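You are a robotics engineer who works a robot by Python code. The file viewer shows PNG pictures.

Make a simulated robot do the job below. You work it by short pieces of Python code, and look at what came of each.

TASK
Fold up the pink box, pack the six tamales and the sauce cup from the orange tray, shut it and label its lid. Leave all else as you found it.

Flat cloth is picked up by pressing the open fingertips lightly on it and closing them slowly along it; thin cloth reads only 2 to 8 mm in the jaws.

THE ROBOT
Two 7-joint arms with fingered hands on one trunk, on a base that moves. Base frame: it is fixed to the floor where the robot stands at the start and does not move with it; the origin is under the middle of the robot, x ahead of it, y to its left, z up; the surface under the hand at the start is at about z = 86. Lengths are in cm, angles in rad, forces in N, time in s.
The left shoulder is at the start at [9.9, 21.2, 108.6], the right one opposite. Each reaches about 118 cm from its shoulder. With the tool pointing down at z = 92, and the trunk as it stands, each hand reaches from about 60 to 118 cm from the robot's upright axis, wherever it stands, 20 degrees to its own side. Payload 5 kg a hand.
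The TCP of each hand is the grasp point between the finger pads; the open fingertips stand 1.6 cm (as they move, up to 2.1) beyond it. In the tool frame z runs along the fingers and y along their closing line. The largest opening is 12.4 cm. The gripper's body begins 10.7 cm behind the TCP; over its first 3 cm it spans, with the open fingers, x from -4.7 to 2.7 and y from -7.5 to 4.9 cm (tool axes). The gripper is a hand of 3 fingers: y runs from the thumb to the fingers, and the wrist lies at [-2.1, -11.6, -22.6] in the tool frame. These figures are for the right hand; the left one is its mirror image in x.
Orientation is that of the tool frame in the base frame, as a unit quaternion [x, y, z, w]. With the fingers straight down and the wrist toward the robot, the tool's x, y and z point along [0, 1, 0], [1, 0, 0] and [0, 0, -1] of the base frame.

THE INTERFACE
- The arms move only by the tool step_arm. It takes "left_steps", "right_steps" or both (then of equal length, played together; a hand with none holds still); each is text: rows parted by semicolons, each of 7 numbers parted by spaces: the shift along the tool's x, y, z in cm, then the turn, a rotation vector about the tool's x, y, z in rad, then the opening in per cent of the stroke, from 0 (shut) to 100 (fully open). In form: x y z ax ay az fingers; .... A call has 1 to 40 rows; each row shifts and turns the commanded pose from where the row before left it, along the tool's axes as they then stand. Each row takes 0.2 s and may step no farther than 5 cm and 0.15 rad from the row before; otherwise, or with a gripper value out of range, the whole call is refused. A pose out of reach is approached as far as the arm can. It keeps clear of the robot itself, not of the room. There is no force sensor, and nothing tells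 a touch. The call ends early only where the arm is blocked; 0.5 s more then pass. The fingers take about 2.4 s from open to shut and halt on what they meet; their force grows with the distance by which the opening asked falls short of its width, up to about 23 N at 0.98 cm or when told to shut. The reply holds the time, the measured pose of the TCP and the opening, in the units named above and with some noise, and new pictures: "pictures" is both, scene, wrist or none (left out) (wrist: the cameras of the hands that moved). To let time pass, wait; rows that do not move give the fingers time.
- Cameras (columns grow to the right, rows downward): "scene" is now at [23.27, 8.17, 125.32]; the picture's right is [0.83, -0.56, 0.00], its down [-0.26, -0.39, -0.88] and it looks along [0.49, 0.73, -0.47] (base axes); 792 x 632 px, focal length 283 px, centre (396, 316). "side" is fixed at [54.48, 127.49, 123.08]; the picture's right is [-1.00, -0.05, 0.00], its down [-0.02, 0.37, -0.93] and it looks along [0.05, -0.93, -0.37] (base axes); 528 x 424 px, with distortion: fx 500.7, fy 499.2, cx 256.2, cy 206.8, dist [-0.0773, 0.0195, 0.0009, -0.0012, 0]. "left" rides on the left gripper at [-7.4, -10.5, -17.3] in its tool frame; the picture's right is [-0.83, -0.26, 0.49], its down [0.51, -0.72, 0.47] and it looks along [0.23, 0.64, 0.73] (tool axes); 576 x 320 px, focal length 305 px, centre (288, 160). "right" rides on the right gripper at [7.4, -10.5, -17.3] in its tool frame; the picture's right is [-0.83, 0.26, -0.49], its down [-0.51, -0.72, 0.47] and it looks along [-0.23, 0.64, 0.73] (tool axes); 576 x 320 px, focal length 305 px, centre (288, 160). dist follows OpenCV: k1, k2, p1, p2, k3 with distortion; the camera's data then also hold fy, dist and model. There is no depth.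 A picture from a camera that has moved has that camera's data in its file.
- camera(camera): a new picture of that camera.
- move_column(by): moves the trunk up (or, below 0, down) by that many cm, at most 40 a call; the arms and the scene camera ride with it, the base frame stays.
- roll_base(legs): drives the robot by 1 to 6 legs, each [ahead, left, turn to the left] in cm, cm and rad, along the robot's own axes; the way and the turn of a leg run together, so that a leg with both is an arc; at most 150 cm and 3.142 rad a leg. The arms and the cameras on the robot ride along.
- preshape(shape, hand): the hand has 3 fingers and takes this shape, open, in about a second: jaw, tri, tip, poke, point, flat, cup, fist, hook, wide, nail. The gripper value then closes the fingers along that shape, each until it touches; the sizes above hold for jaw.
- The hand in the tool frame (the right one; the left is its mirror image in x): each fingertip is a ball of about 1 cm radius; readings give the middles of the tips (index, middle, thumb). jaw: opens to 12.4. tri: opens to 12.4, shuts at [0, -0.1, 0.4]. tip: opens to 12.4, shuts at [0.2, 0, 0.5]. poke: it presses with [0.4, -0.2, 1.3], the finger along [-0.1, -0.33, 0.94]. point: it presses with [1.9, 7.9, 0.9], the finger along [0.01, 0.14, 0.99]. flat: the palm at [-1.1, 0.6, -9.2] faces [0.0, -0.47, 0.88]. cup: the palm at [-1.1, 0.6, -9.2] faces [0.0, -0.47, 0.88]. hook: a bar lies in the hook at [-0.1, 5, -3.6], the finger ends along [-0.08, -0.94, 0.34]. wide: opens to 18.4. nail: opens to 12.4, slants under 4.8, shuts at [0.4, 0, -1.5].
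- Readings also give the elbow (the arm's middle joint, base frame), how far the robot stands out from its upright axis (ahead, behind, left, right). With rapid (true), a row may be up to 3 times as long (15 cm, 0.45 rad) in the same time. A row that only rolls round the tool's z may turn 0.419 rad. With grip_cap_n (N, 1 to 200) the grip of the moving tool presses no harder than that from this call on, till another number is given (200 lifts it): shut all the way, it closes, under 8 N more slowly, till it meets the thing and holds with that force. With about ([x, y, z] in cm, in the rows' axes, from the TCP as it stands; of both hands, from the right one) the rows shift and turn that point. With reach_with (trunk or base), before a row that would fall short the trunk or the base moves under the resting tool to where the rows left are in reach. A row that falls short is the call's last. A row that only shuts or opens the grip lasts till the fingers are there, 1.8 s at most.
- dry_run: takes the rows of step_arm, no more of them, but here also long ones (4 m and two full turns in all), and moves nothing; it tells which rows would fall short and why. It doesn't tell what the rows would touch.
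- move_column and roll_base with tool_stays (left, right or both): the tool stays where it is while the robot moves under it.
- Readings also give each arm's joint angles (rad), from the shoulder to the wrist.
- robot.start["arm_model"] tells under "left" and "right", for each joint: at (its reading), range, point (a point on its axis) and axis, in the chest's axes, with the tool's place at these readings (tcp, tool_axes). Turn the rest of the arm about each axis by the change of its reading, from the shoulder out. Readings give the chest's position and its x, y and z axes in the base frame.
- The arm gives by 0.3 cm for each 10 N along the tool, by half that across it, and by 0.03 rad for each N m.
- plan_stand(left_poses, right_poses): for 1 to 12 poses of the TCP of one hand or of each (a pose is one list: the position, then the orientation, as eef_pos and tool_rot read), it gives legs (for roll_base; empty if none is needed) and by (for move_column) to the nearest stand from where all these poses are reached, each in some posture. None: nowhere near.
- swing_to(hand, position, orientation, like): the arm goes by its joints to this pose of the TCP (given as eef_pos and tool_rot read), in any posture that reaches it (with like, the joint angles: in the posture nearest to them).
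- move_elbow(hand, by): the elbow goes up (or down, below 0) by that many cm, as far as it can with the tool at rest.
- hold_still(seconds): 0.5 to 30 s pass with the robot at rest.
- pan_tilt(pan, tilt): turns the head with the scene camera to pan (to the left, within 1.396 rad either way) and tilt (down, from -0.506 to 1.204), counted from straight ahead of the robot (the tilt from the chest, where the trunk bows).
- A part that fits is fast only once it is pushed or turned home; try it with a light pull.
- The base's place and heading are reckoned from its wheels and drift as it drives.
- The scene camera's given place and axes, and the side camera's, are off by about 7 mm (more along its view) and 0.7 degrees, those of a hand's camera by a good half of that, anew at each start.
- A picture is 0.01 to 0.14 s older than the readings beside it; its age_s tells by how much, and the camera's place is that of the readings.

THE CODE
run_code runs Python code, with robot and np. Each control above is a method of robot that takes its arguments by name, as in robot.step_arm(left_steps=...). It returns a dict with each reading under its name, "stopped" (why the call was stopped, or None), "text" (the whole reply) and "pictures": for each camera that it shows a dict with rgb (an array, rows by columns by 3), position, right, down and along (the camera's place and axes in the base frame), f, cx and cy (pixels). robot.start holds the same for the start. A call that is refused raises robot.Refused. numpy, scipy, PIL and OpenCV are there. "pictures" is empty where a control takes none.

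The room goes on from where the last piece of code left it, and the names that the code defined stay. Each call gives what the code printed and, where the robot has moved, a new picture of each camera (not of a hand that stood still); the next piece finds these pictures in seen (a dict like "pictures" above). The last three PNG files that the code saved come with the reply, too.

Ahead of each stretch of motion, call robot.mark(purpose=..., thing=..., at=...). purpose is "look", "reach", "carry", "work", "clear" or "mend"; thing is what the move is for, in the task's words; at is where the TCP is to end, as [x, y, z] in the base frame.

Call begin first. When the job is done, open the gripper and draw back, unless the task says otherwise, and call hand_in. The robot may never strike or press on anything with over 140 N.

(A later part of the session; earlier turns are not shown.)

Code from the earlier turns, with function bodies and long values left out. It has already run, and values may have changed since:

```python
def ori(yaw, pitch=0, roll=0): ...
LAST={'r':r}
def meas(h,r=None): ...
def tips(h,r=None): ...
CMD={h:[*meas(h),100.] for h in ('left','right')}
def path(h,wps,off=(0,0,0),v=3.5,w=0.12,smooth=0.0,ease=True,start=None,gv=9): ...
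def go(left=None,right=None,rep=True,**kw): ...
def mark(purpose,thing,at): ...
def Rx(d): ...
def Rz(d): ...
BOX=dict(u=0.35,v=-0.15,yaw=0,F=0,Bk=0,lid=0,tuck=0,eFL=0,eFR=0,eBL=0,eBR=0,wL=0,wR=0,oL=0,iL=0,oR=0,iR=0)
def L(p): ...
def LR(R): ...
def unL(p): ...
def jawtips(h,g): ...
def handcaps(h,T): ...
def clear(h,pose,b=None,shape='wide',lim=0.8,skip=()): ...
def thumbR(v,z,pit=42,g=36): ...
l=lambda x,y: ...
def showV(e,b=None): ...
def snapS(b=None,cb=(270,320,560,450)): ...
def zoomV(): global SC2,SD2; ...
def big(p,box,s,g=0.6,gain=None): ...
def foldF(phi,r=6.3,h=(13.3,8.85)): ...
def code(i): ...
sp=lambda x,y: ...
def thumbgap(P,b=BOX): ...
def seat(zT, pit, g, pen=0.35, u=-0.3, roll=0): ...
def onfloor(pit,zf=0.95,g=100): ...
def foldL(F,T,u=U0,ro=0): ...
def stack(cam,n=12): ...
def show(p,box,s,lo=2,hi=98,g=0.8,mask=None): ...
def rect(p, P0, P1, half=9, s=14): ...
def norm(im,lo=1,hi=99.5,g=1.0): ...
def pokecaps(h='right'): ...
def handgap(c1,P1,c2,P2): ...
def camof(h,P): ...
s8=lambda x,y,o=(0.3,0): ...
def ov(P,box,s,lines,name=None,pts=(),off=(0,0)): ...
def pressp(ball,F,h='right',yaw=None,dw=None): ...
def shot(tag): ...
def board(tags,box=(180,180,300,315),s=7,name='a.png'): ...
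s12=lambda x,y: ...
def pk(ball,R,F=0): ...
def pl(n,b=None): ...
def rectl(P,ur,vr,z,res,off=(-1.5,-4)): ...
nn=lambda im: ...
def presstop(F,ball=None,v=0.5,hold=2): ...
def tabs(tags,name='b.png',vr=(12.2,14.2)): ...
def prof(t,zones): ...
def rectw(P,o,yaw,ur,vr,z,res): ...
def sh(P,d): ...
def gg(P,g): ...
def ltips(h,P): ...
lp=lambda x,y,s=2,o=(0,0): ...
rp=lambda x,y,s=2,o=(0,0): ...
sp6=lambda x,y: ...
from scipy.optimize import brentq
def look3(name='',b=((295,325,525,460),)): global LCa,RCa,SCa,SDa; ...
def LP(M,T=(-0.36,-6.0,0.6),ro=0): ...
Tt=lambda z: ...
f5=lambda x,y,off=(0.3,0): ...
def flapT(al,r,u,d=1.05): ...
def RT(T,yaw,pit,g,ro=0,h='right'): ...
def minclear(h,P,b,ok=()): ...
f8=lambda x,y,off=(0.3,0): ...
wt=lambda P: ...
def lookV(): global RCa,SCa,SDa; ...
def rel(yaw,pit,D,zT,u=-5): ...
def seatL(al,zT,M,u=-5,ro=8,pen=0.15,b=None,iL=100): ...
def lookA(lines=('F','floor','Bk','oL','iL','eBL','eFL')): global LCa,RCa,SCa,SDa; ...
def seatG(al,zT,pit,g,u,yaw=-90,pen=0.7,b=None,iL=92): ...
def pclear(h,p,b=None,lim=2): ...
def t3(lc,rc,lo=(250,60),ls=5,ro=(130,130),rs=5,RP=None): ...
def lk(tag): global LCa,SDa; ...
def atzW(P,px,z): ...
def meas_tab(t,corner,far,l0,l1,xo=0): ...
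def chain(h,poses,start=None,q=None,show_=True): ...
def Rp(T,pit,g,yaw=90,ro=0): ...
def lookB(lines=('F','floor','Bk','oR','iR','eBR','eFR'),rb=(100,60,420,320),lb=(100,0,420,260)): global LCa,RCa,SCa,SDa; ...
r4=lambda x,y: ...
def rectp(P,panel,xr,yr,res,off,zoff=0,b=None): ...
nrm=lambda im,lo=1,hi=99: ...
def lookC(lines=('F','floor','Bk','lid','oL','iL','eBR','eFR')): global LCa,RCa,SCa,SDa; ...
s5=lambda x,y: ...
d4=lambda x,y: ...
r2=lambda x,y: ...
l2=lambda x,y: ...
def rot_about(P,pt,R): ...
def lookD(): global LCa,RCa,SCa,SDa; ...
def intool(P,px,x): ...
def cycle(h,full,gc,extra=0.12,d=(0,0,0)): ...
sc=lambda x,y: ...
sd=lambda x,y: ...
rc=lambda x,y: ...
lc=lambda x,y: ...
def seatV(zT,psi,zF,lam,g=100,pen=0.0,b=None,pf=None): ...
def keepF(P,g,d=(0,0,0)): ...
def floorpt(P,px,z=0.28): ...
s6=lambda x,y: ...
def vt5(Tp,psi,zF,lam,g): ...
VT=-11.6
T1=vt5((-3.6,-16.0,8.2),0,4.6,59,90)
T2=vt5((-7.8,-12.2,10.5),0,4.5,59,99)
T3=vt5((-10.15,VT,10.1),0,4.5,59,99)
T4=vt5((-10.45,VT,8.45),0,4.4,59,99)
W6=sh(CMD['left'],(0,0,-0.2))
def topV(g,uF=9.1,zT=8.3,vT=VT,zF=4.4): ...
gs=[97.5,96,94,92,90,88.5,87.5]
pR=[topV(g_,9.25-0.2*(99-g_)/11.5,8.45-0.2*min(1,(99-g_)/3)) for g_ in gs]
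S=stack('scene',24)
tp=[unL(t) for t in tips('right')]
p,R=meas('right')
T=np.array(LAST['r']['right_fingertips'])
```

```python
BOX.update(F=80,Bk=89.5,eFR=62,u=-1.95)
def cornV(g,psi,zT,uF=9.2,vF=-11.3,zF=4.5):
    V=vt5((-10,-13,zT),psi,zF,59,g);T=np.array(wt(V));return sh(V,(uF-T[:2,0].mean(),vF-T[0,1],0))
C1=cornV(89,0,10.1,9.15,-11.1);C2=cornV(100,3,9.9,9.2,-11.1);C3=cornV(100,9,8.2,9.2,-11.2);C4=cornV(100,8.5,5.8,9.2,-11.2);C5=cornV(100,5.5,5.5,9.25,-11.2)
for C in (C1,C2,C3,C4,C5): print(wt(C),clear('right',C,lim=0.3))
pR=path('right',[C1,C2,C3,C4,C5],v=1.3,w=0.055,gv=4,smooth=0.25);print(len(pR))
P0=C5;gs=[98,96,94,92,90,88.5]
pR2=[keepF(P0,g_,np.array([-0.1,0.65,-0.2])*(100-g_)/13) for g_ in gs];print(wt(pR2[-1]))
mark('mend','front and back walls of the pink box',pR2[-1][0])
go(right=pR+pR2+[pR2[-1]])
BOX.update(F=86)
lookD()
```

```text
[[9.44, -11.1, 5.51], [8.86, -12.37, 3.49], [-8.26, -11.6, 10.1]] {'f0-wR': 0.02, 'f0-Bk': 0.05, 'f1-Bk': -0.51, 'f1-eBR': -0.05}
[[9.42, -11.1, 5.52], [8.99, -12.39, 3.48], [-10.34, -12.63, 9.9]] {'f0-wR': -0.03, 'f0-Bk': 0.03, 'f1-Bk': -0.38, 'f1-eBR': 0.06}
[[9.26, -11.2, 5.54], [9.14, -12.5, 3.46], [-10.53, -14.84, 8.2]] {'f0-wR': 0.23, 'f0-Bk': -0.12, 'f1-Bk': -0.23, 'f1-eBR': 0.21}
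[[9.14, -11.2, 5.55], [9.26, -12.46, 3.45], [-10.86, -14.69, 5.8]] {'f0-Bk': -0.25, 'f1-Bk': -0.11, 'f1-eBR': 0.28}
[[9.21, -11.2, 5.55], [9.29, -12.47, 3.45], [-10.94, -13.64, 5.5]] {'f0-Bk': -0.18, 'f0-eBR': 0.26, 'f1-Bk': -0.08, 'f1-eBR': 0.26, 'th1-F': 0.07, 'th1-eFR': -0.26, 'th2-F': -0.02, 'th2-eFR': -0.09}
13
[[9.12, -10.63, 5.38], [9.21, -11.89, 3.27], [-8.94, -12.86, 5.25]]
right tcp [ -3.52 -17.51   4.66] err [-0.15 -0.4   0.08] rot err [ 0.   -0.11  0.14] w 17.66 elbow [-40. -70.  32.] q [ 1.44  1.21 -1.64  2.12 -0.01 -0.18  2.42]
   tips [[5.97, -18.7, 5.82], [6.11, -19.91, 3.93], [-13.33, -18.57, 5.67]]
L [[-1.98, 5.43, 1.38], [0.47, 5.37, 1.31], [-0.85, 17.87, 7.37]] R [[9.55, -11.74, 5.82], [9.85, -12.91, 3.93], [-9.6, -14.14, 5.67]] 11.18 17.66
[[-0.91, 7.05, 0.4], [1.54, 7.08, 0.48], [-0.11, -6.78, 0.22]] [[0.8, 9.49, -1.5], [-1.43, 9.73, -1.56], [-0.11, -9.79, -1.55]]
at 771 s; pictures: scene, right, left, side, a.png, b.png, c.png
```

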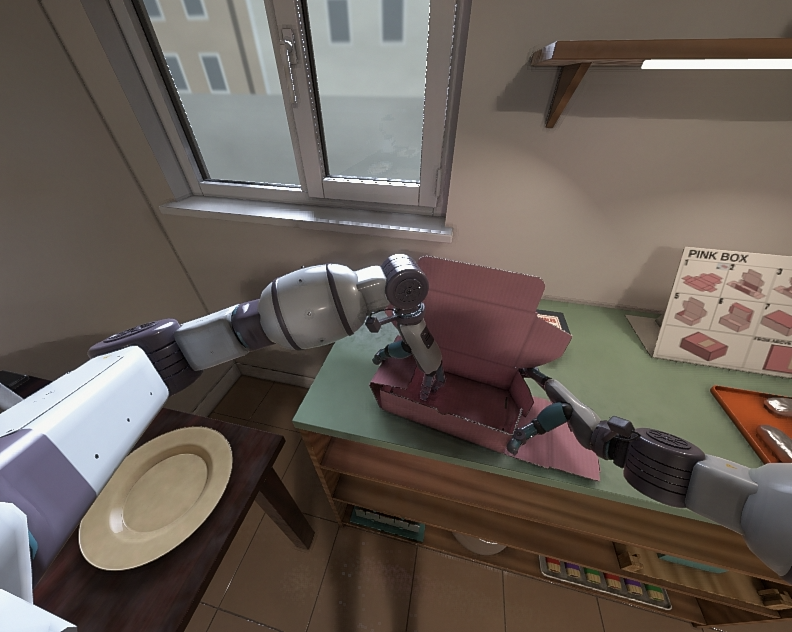

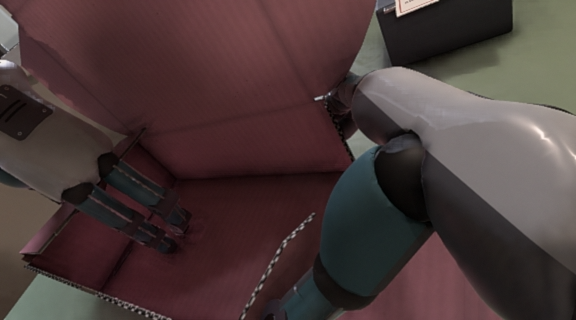

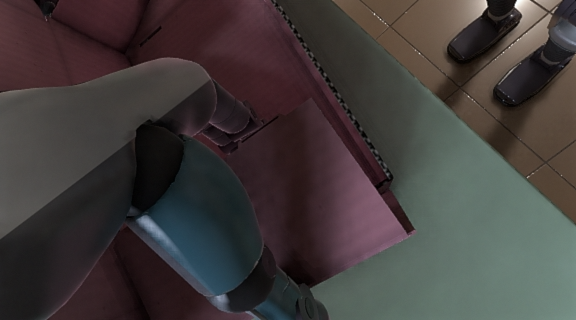

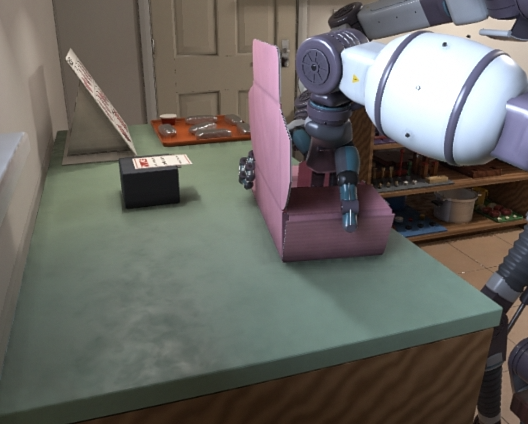

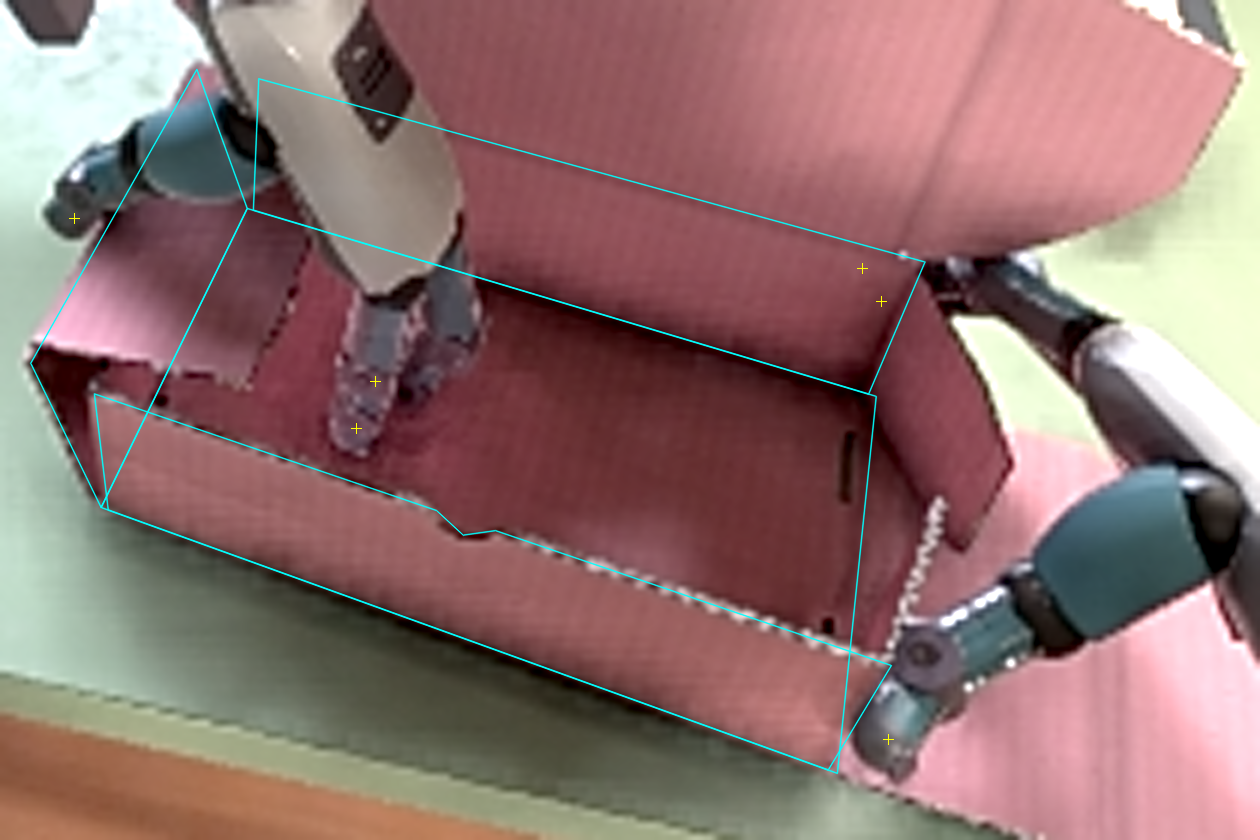

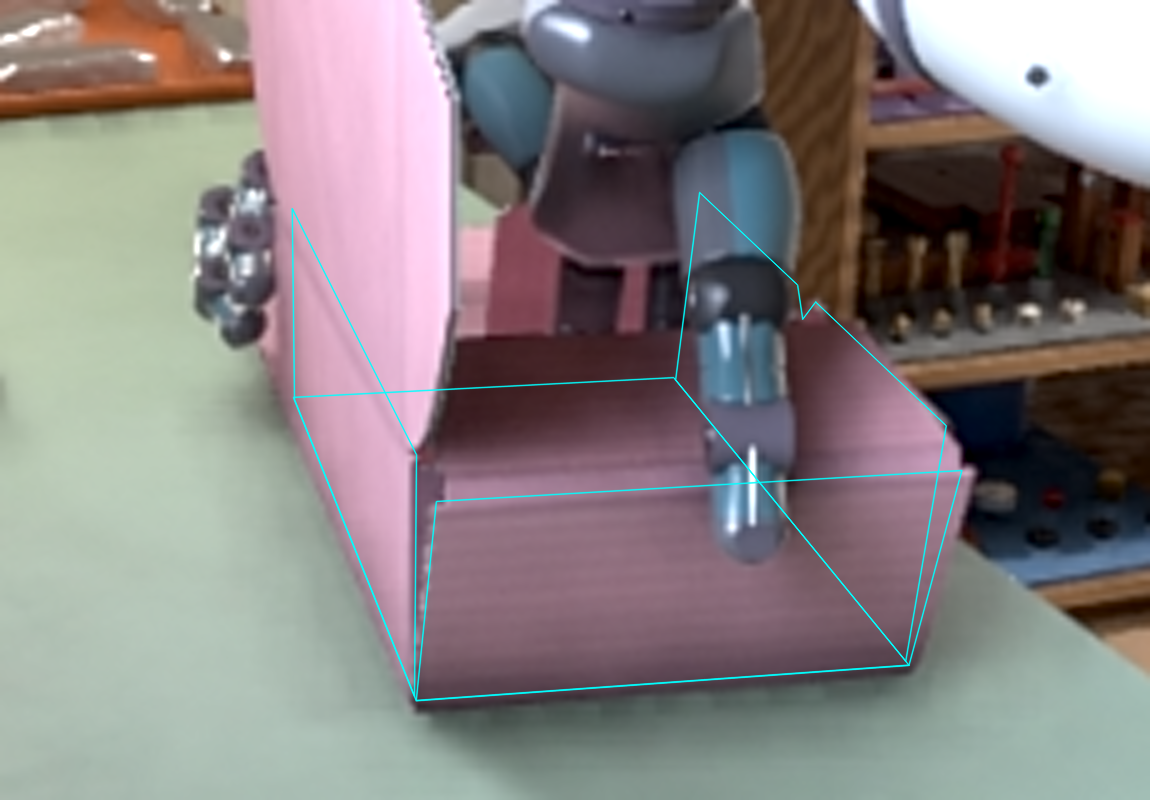

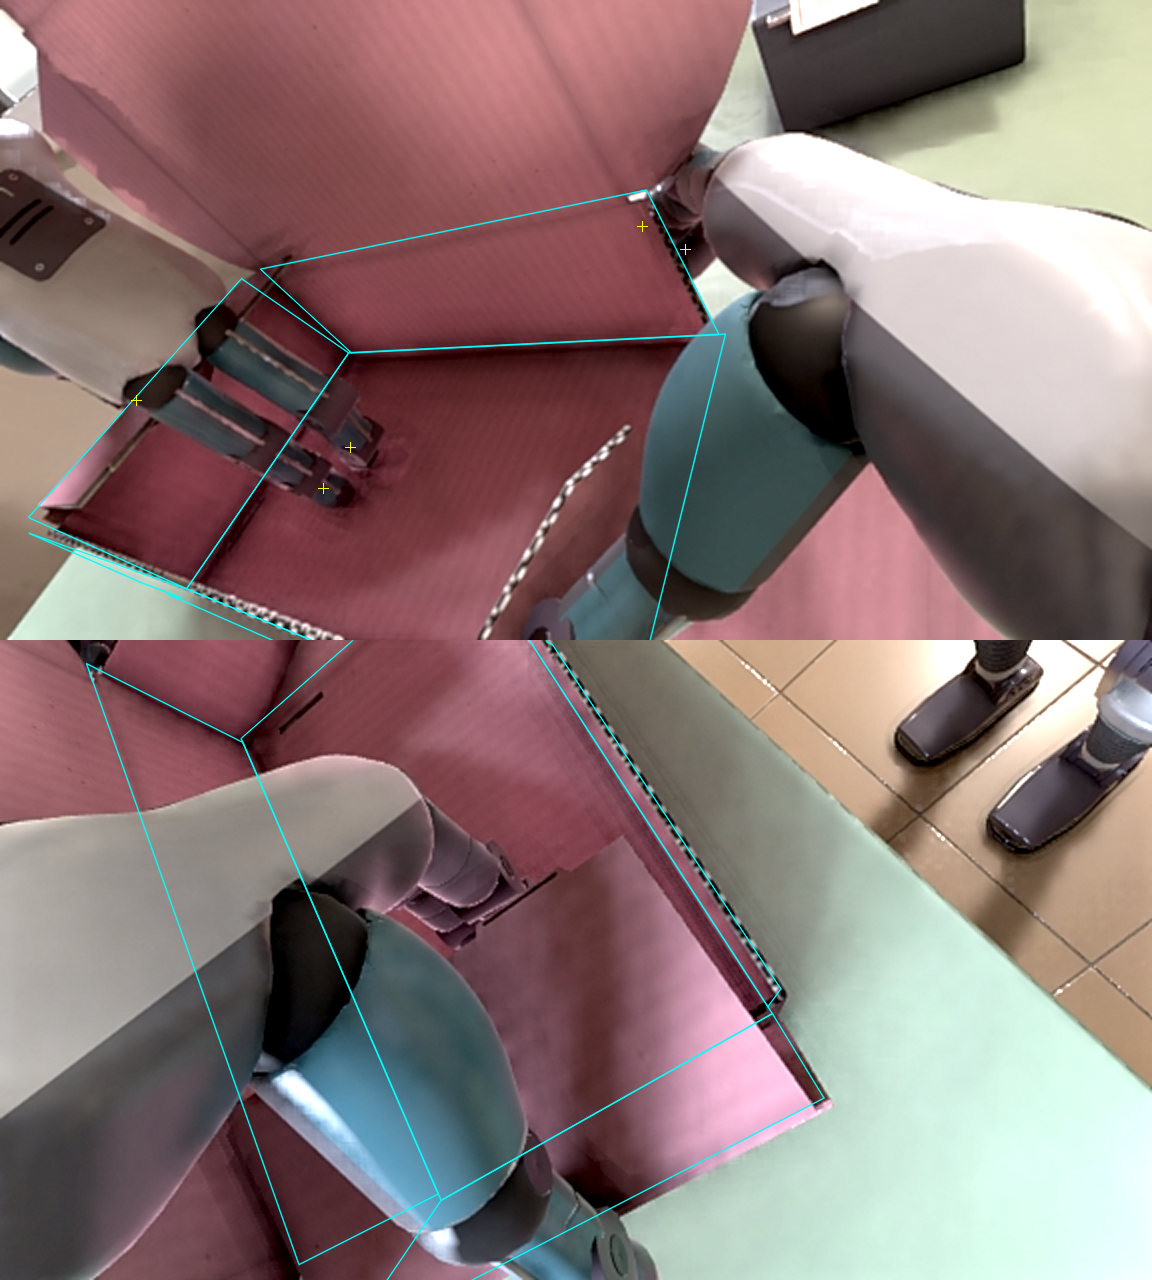

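```python
BOX.update(F=86,Bk=89,oL=72,iL=101)
fc=unL(tips('left')[:2].mean(0))
La=rot_about(CMD['left'],fc,Rz(11));La=rot_about(La,fc,Rx(1.0));print(ltips('left',CMD['left']),ltips('left',La))
pL=path('left',[La],v=0.9,w=0.06)
w_=LAST['r']['right_gripper_width'];P=CMD['right'];P2=sh(P,(0.12,0.0,0))
pR=[gg(P,(w_+0.1)/18.4*100),gg(P2,88),gg(P2,88)]
mark('mend','front and back walls of the pink box',P2[0])
go(left=pL,right=pR)
BOX.update(F=88)
lookD()
```

```text
[[-2.0, 5.8, 0.1], [0.3, 5.8, 0.1], [-0.9, 18.6, 6.8]] [[-2.1, 5.6, 0.1], [0.2, 6.0, 0.2], [-3.4, 18.2, 7.0]]
left tcp [-2.66  5.85  5.1 ] err [ 0.02 -0.25  1.14] rot err [-1.99 -0.64 -0.33] w 11.33 elbow [-23.  44.  23.] q [ 1.39  0.69 -1.12  1.93  1.25 -1.59 -0.44]
   tips [[-3.35, -0.33, 1.63], [-0.88, -0.45, 1.6], [-2.98, 12.03, 7.88]]
right tcp [ -3.34 -17.61   4.8 ] err [-0.09 -0.48  0.22] rot err [ 0.12 -0.09  0.26] w 17.1 elbow [-39. -70.  32.] q [ 1.46  1.21 -1.66  2.12  0.01 -0.18  2.42]
   tips [[6.11, -18.74, 5.89], [5.97, -19.5, 3.73], [-12.83, -18.41, 5.6]]
L [[-2.11, 5.25, 1.63], [0.35, 5.45, 1.6], [-3.37, 17.55, 7.88]] R [[9.68, -11.75, 5.89], [9.65, -12.53, 3.73], [-9.13, -13.92, 5.6]] 11.33 17.1
[[-0.91, 7.05, 0.4], [1.55, 7.25, 0.37], [-0.11, -6.78, 0.22]] [[0.76, 9.44, -1.43], [-1.49, 9.4, -0.98], [-0.14, -9.48, -1.2]]
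at 773 s; pictures: scene, right, left, side, a.png, b.png, c.png
```

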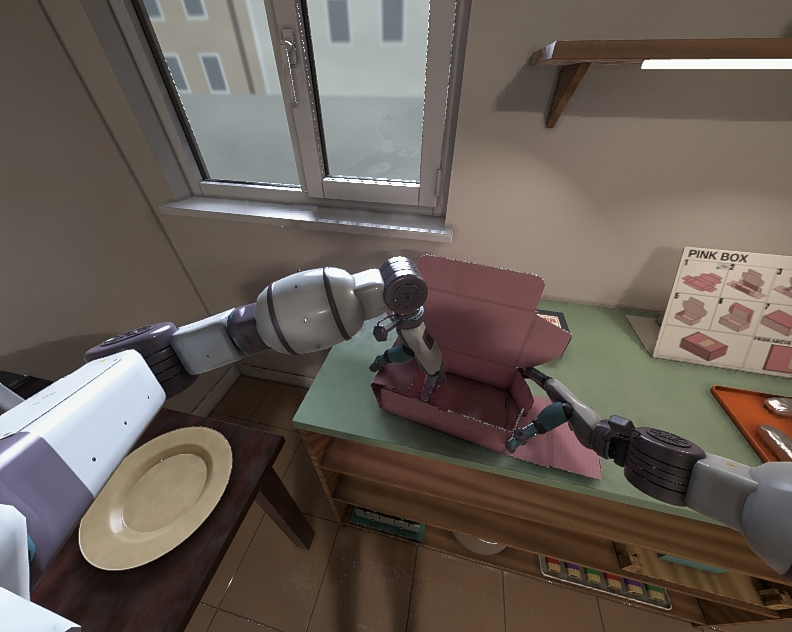

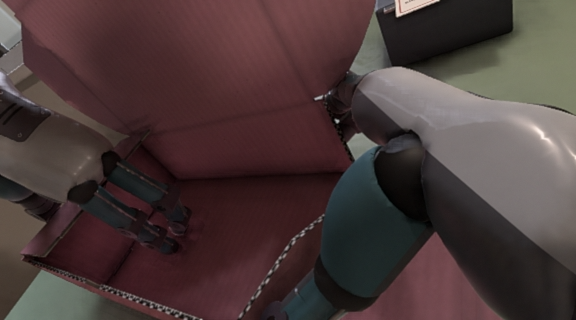

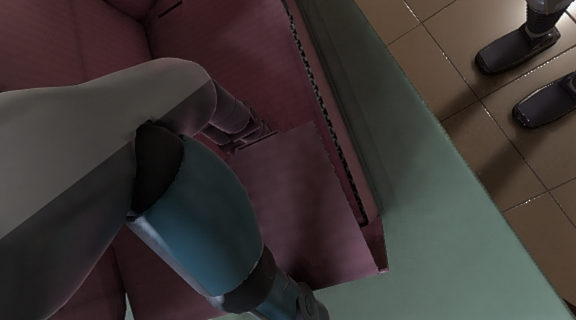

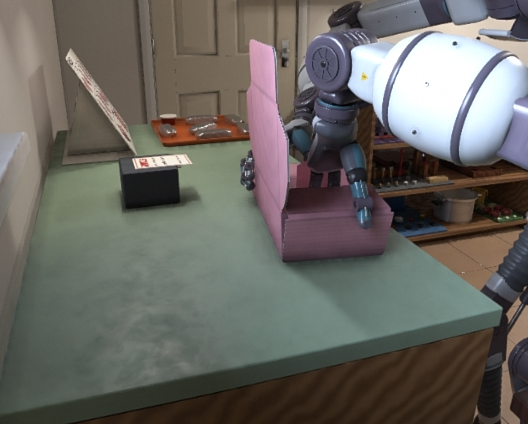

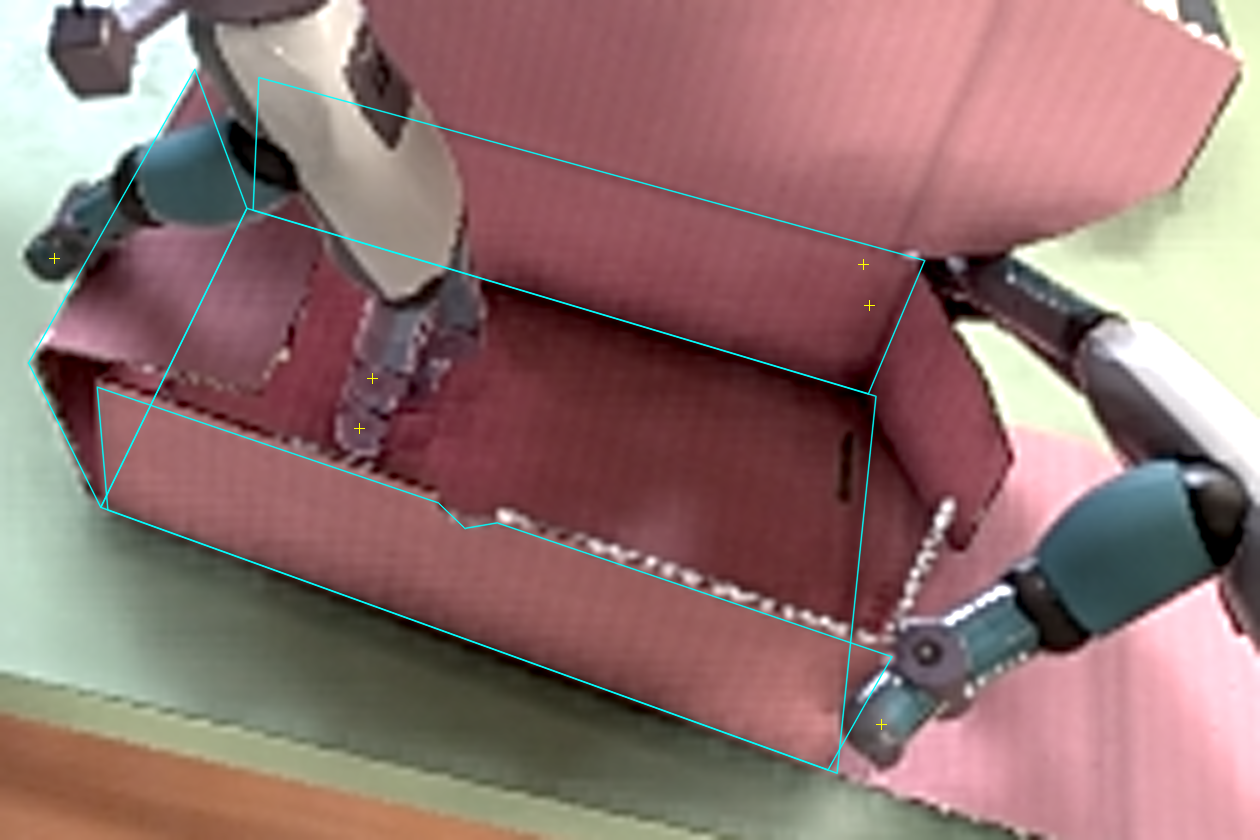

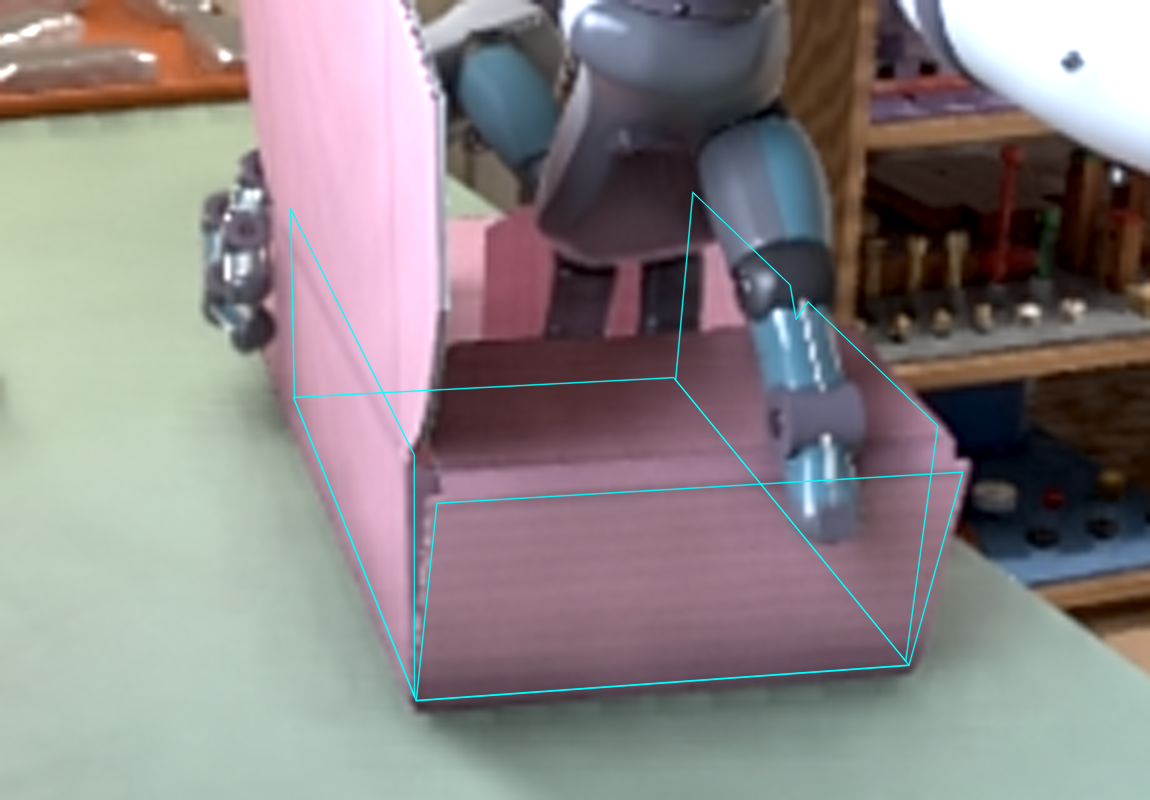

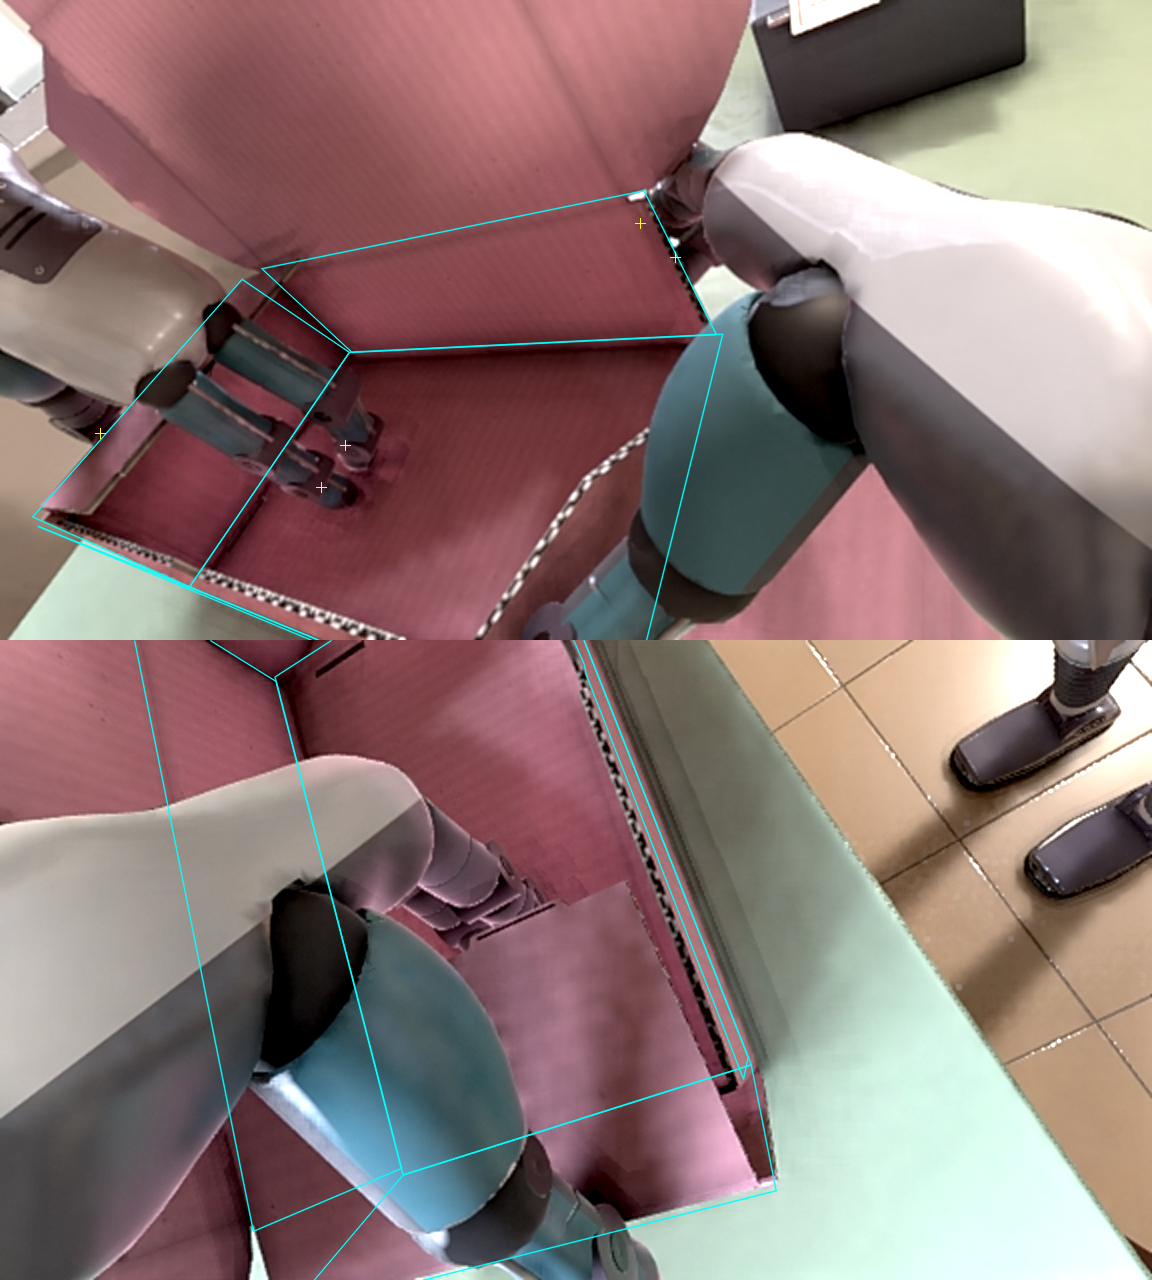

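```python
BOX.update(F=89.5,Bk=88.5,oL=74)
st1=[seatG(76,7.3,-21,100,-3.4,-81,pen=0.3,iL=104),seatG(78.5,6.9,-9,100,-3.5,-84,pen=0.4,iL=105),seatG(81,6.7,3,100,-3.6,-87,pen=0.45,iL=106),seatG(83,6.55,13,87,-3.7,-90,pen=0.5,iL=106)]
st2=[seatG(85,6.4,20,66,-3.8,-90,pen=0.55,iL=106),seatG(87,6.25,27,46,-3.9,-90,pen=0.55,iL=106)]
st3=[seatG(90,6.05,37,26,-3.95,-90,pen=0.5,iL=106)]
mark('mend','left side wall of the pink box',st3[0][0])
for st in (st1,st2,st3):
    ps=path('left',st,v=1.4,w=0.09,gv=6.5,smooth=0.25 if len(st)>1 else 0,ease=st is st1)
    go(left=ps,rep=False);g_=CMD['left'][2]
    dev=-LAST['r']['left_fingertips'][2][1]+jawtips('left',g_)[2][1];wR=LAST['r']['right_gripper_width']
    print(g_,LAST['r']['time'],'dev %.2f'%dev,[unL(t).round(2).tolist() for t in tips('left')],wR)
    if dev>1.0 or wR<16.6: print('abort');break
BOX.update(oL=90,iL=108)
lookD()
```

```text
87.0 776.1 dev -0.31 [[-4.54, 3.47, 9.21], [-2.08, 3.16, 9.42], [-3.59, 15.26, 6.6]] 16.97
46.0 778.0 dev -0.22 [[-4.7, 8.1, 9.53], [-2.29, 7.26, 10.09], [-3.86, 14.78, 6.24]] 16.97
26.0 779.4 dev 1.22 [[-4.55, 10.38, 9.33], [-2.36, 10.26, 9.47], [-3.78, 15.6, 5.46]] 16.97
abort
L [[-4.55, 10.38, 9.33], [-2.36, 10.26, 9.47], [-3.78, 15.6, 5.46]] R [[9.83, -11.54, 5.72], [9.84, -12.41, 3.64], [-8.88, -13.59, 5.66]] 4.31 16.97
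[[-0.78, 2.58, 0.44], [1.41, 2.76, 0.39], [0.0, -3.92, 0.4]] [[0.74, 9.41, -1.32], [-1.49, 9.4, -0.98], [0.09, -9.4, -1.14]]
at 780 s; pictures: scene, left, side, a.png, b.png, c.png
```

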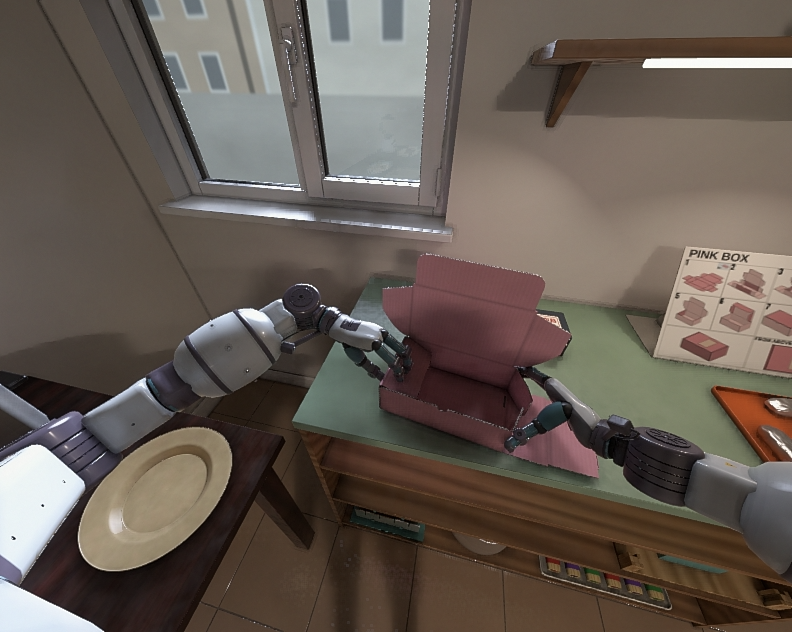

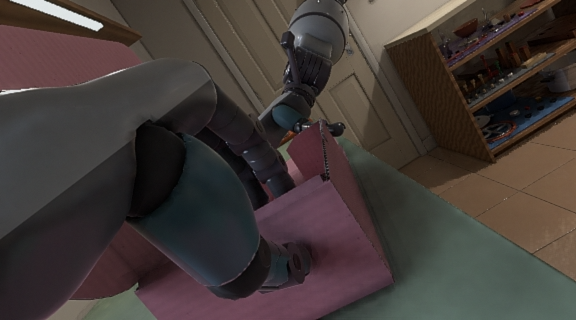

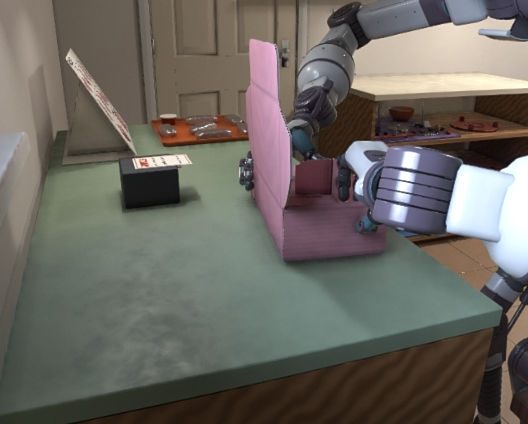

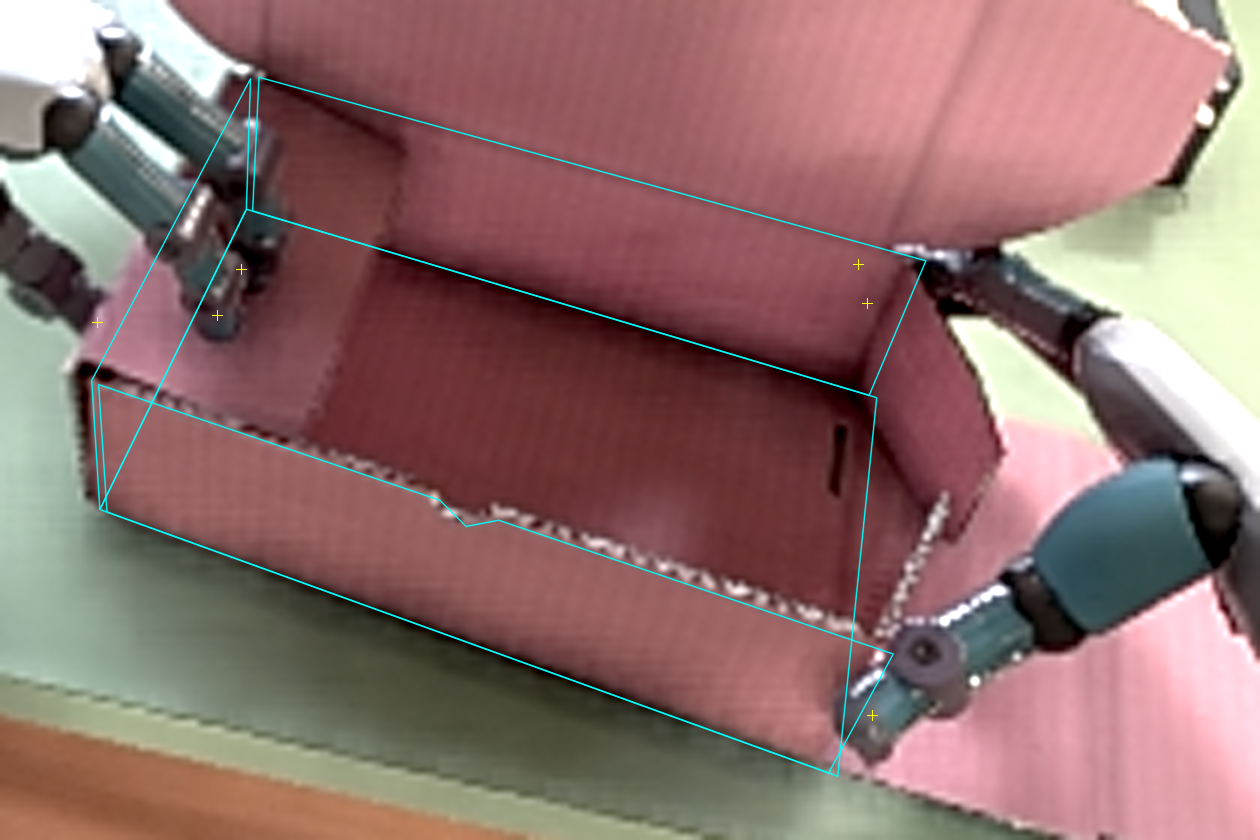

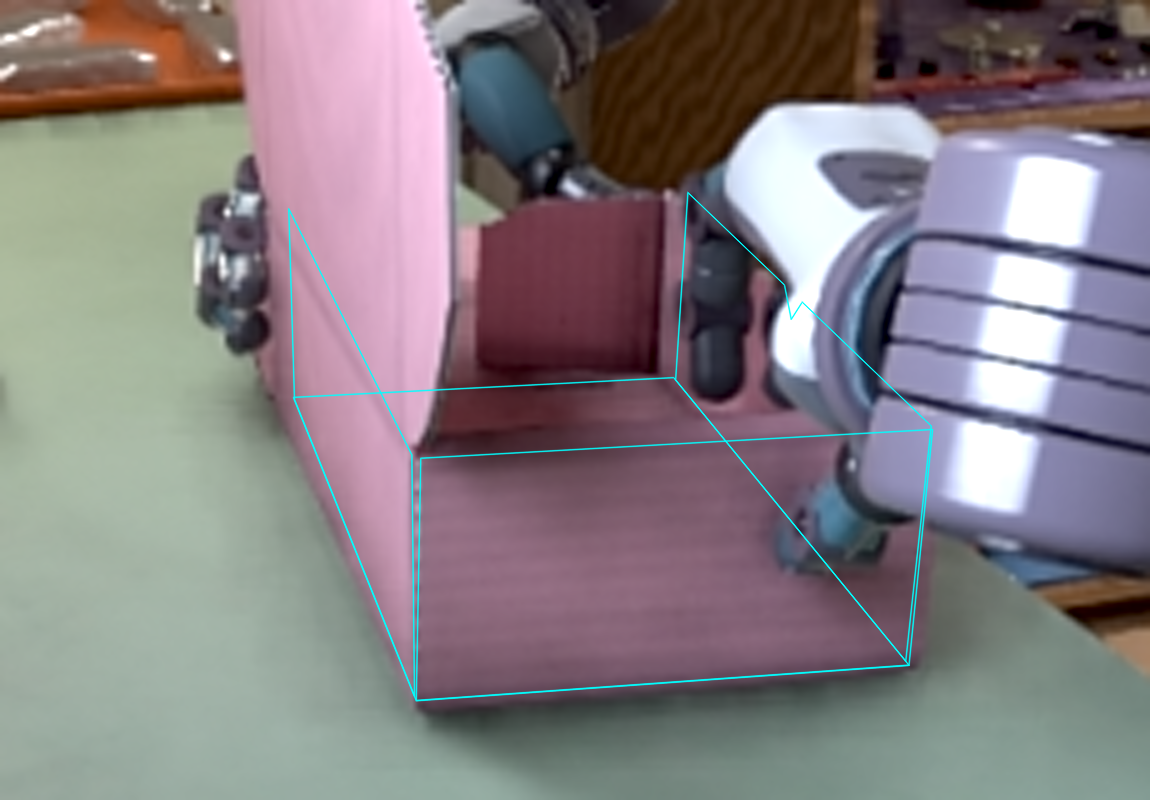

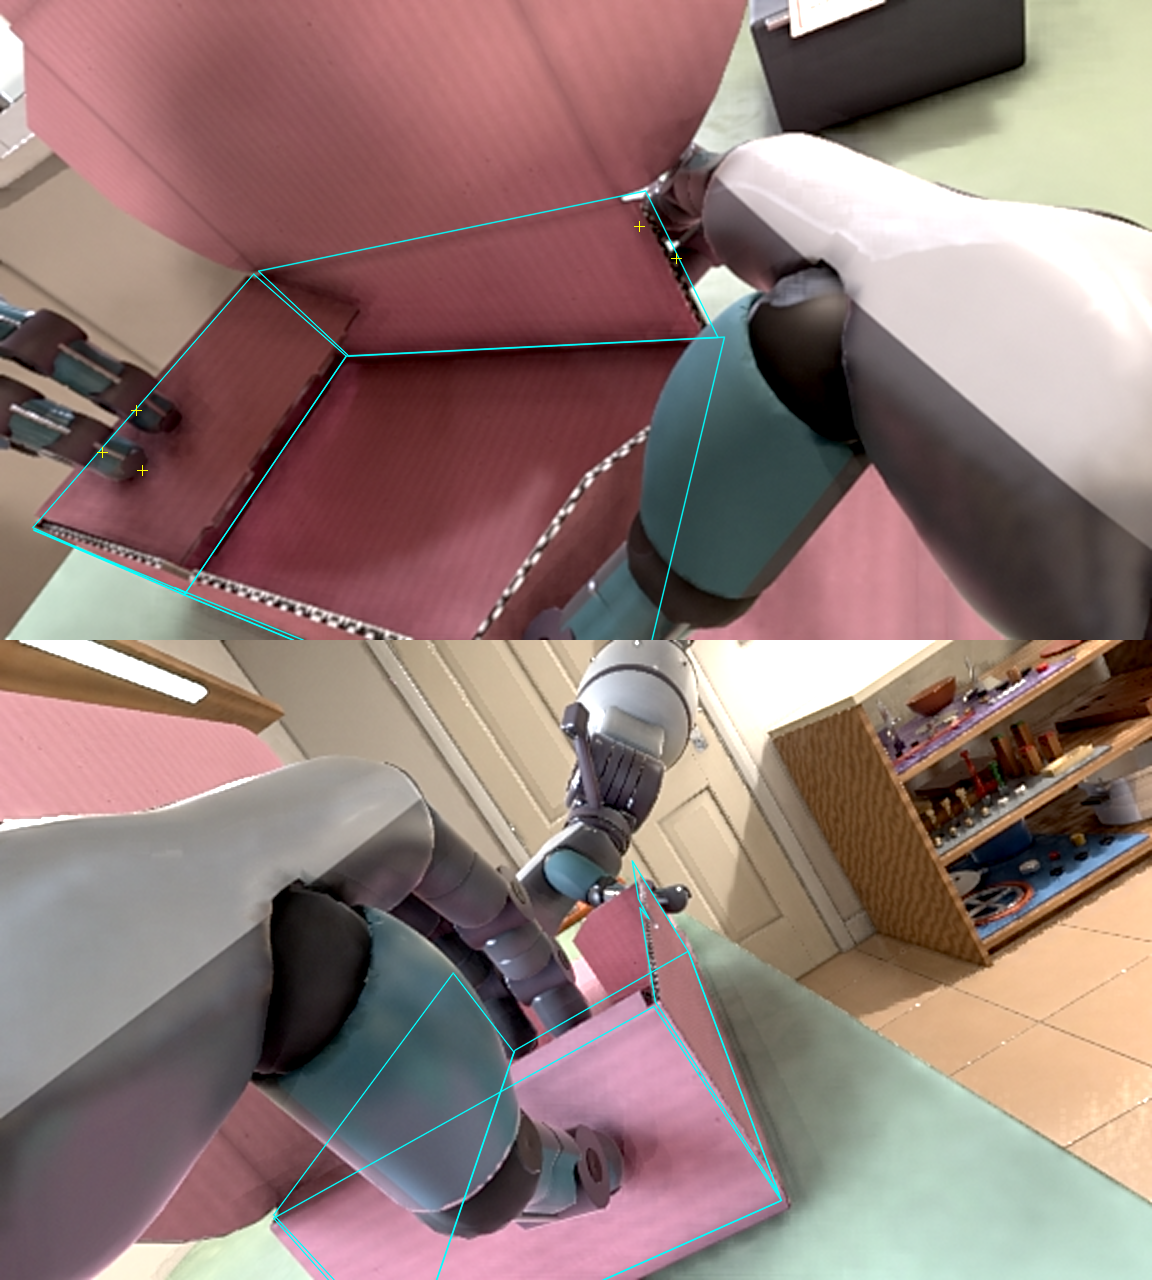

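```python
BOX.update(v=BOX['v']+0.35,oL=87);U0=-3.9
def LT(T,pit,ty,g,u=None):
    R=ori(-90,pit);return [L(np.array([U0 if u is None else u,T[0],T[1]])-R@np.array([0,ty,0.4])),LR(R),g]
def lt(P,ty,fy): return [unL(P[0]+P[1]@np.array(t)).round(1).tolist()[1:] for t in ((0,fy,0.45),(0,ty,0.4))]
print([unL(t).round(2).tolist() for t in tips('left')],lt(CMD['left'],-3.85,2.6))
way=[LT((14.6,5.6),32,-3.85,26),LT((14.5,5.5),15,-3.85,26),LT((14.55,5.1),1,-3.85,26),LT((14.55,4.8),-8,-3.85,26)]
print([lt(w_,-3.85,2.6) for w_ in way])
pL=path('left',way,v=1.0,w=0.075,smooth=0.2);print(len(pL))
mark('mend','left inner wall of the pink box',way[-1][0])
go(left=pL)
BOX.update(oL=90,iL=143)
lookD()
```

```text
[[-4.51, 10.03, 9.33], [-2.32, 9.91, 9.47], [-3.73, 15.25, 5.46]] [[9.9, 9.2], [15.1, 5.4]]
[[[9.1, 9.0], [14.6, 5.6]], [[8.3, 7.1], [14.5, 5.5]], [[8.1, 5.2], [14.6, 5.1]], [[8.2, 3.9], [14.6, 4.8]]]
13
left tcp [-4.19  5.73  4.87] err [0.22 0.09 0.21] rot err [-0.16  0.05  0.04] w 3.52 elbow [-28.  48.  21.] q [ 1.26  0.8  -0.98  1.95  1.49 -1.4  -0.73]
   tips [[-5.16, 4.1, 4.31], [-3.01, 3.38, 4.05], [-3.76, 9.15, 5.03]]
L [[-4.44, 9.06, 4.31], [-2.21, 8.63, 4.05], [-3.72, 14.25, 5.03]] R [[9.88, -12.11, 5.81], [9.5, -13.02, 3.54], [-9.02, -14.35, 5.56]] 3.52 17.05
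[[-0.75, 1.8, 0.32], [1.48, 2.26, 0.52], [-0.02, -3.44, 0.31]] [[0.83, 9.48, -1.41], [-1.58, 9.09, -0.98], [-0.13, -9.53, -1.23]]
at 783 s; pictures: scene, left, side, a.png, b.png, c.png
```

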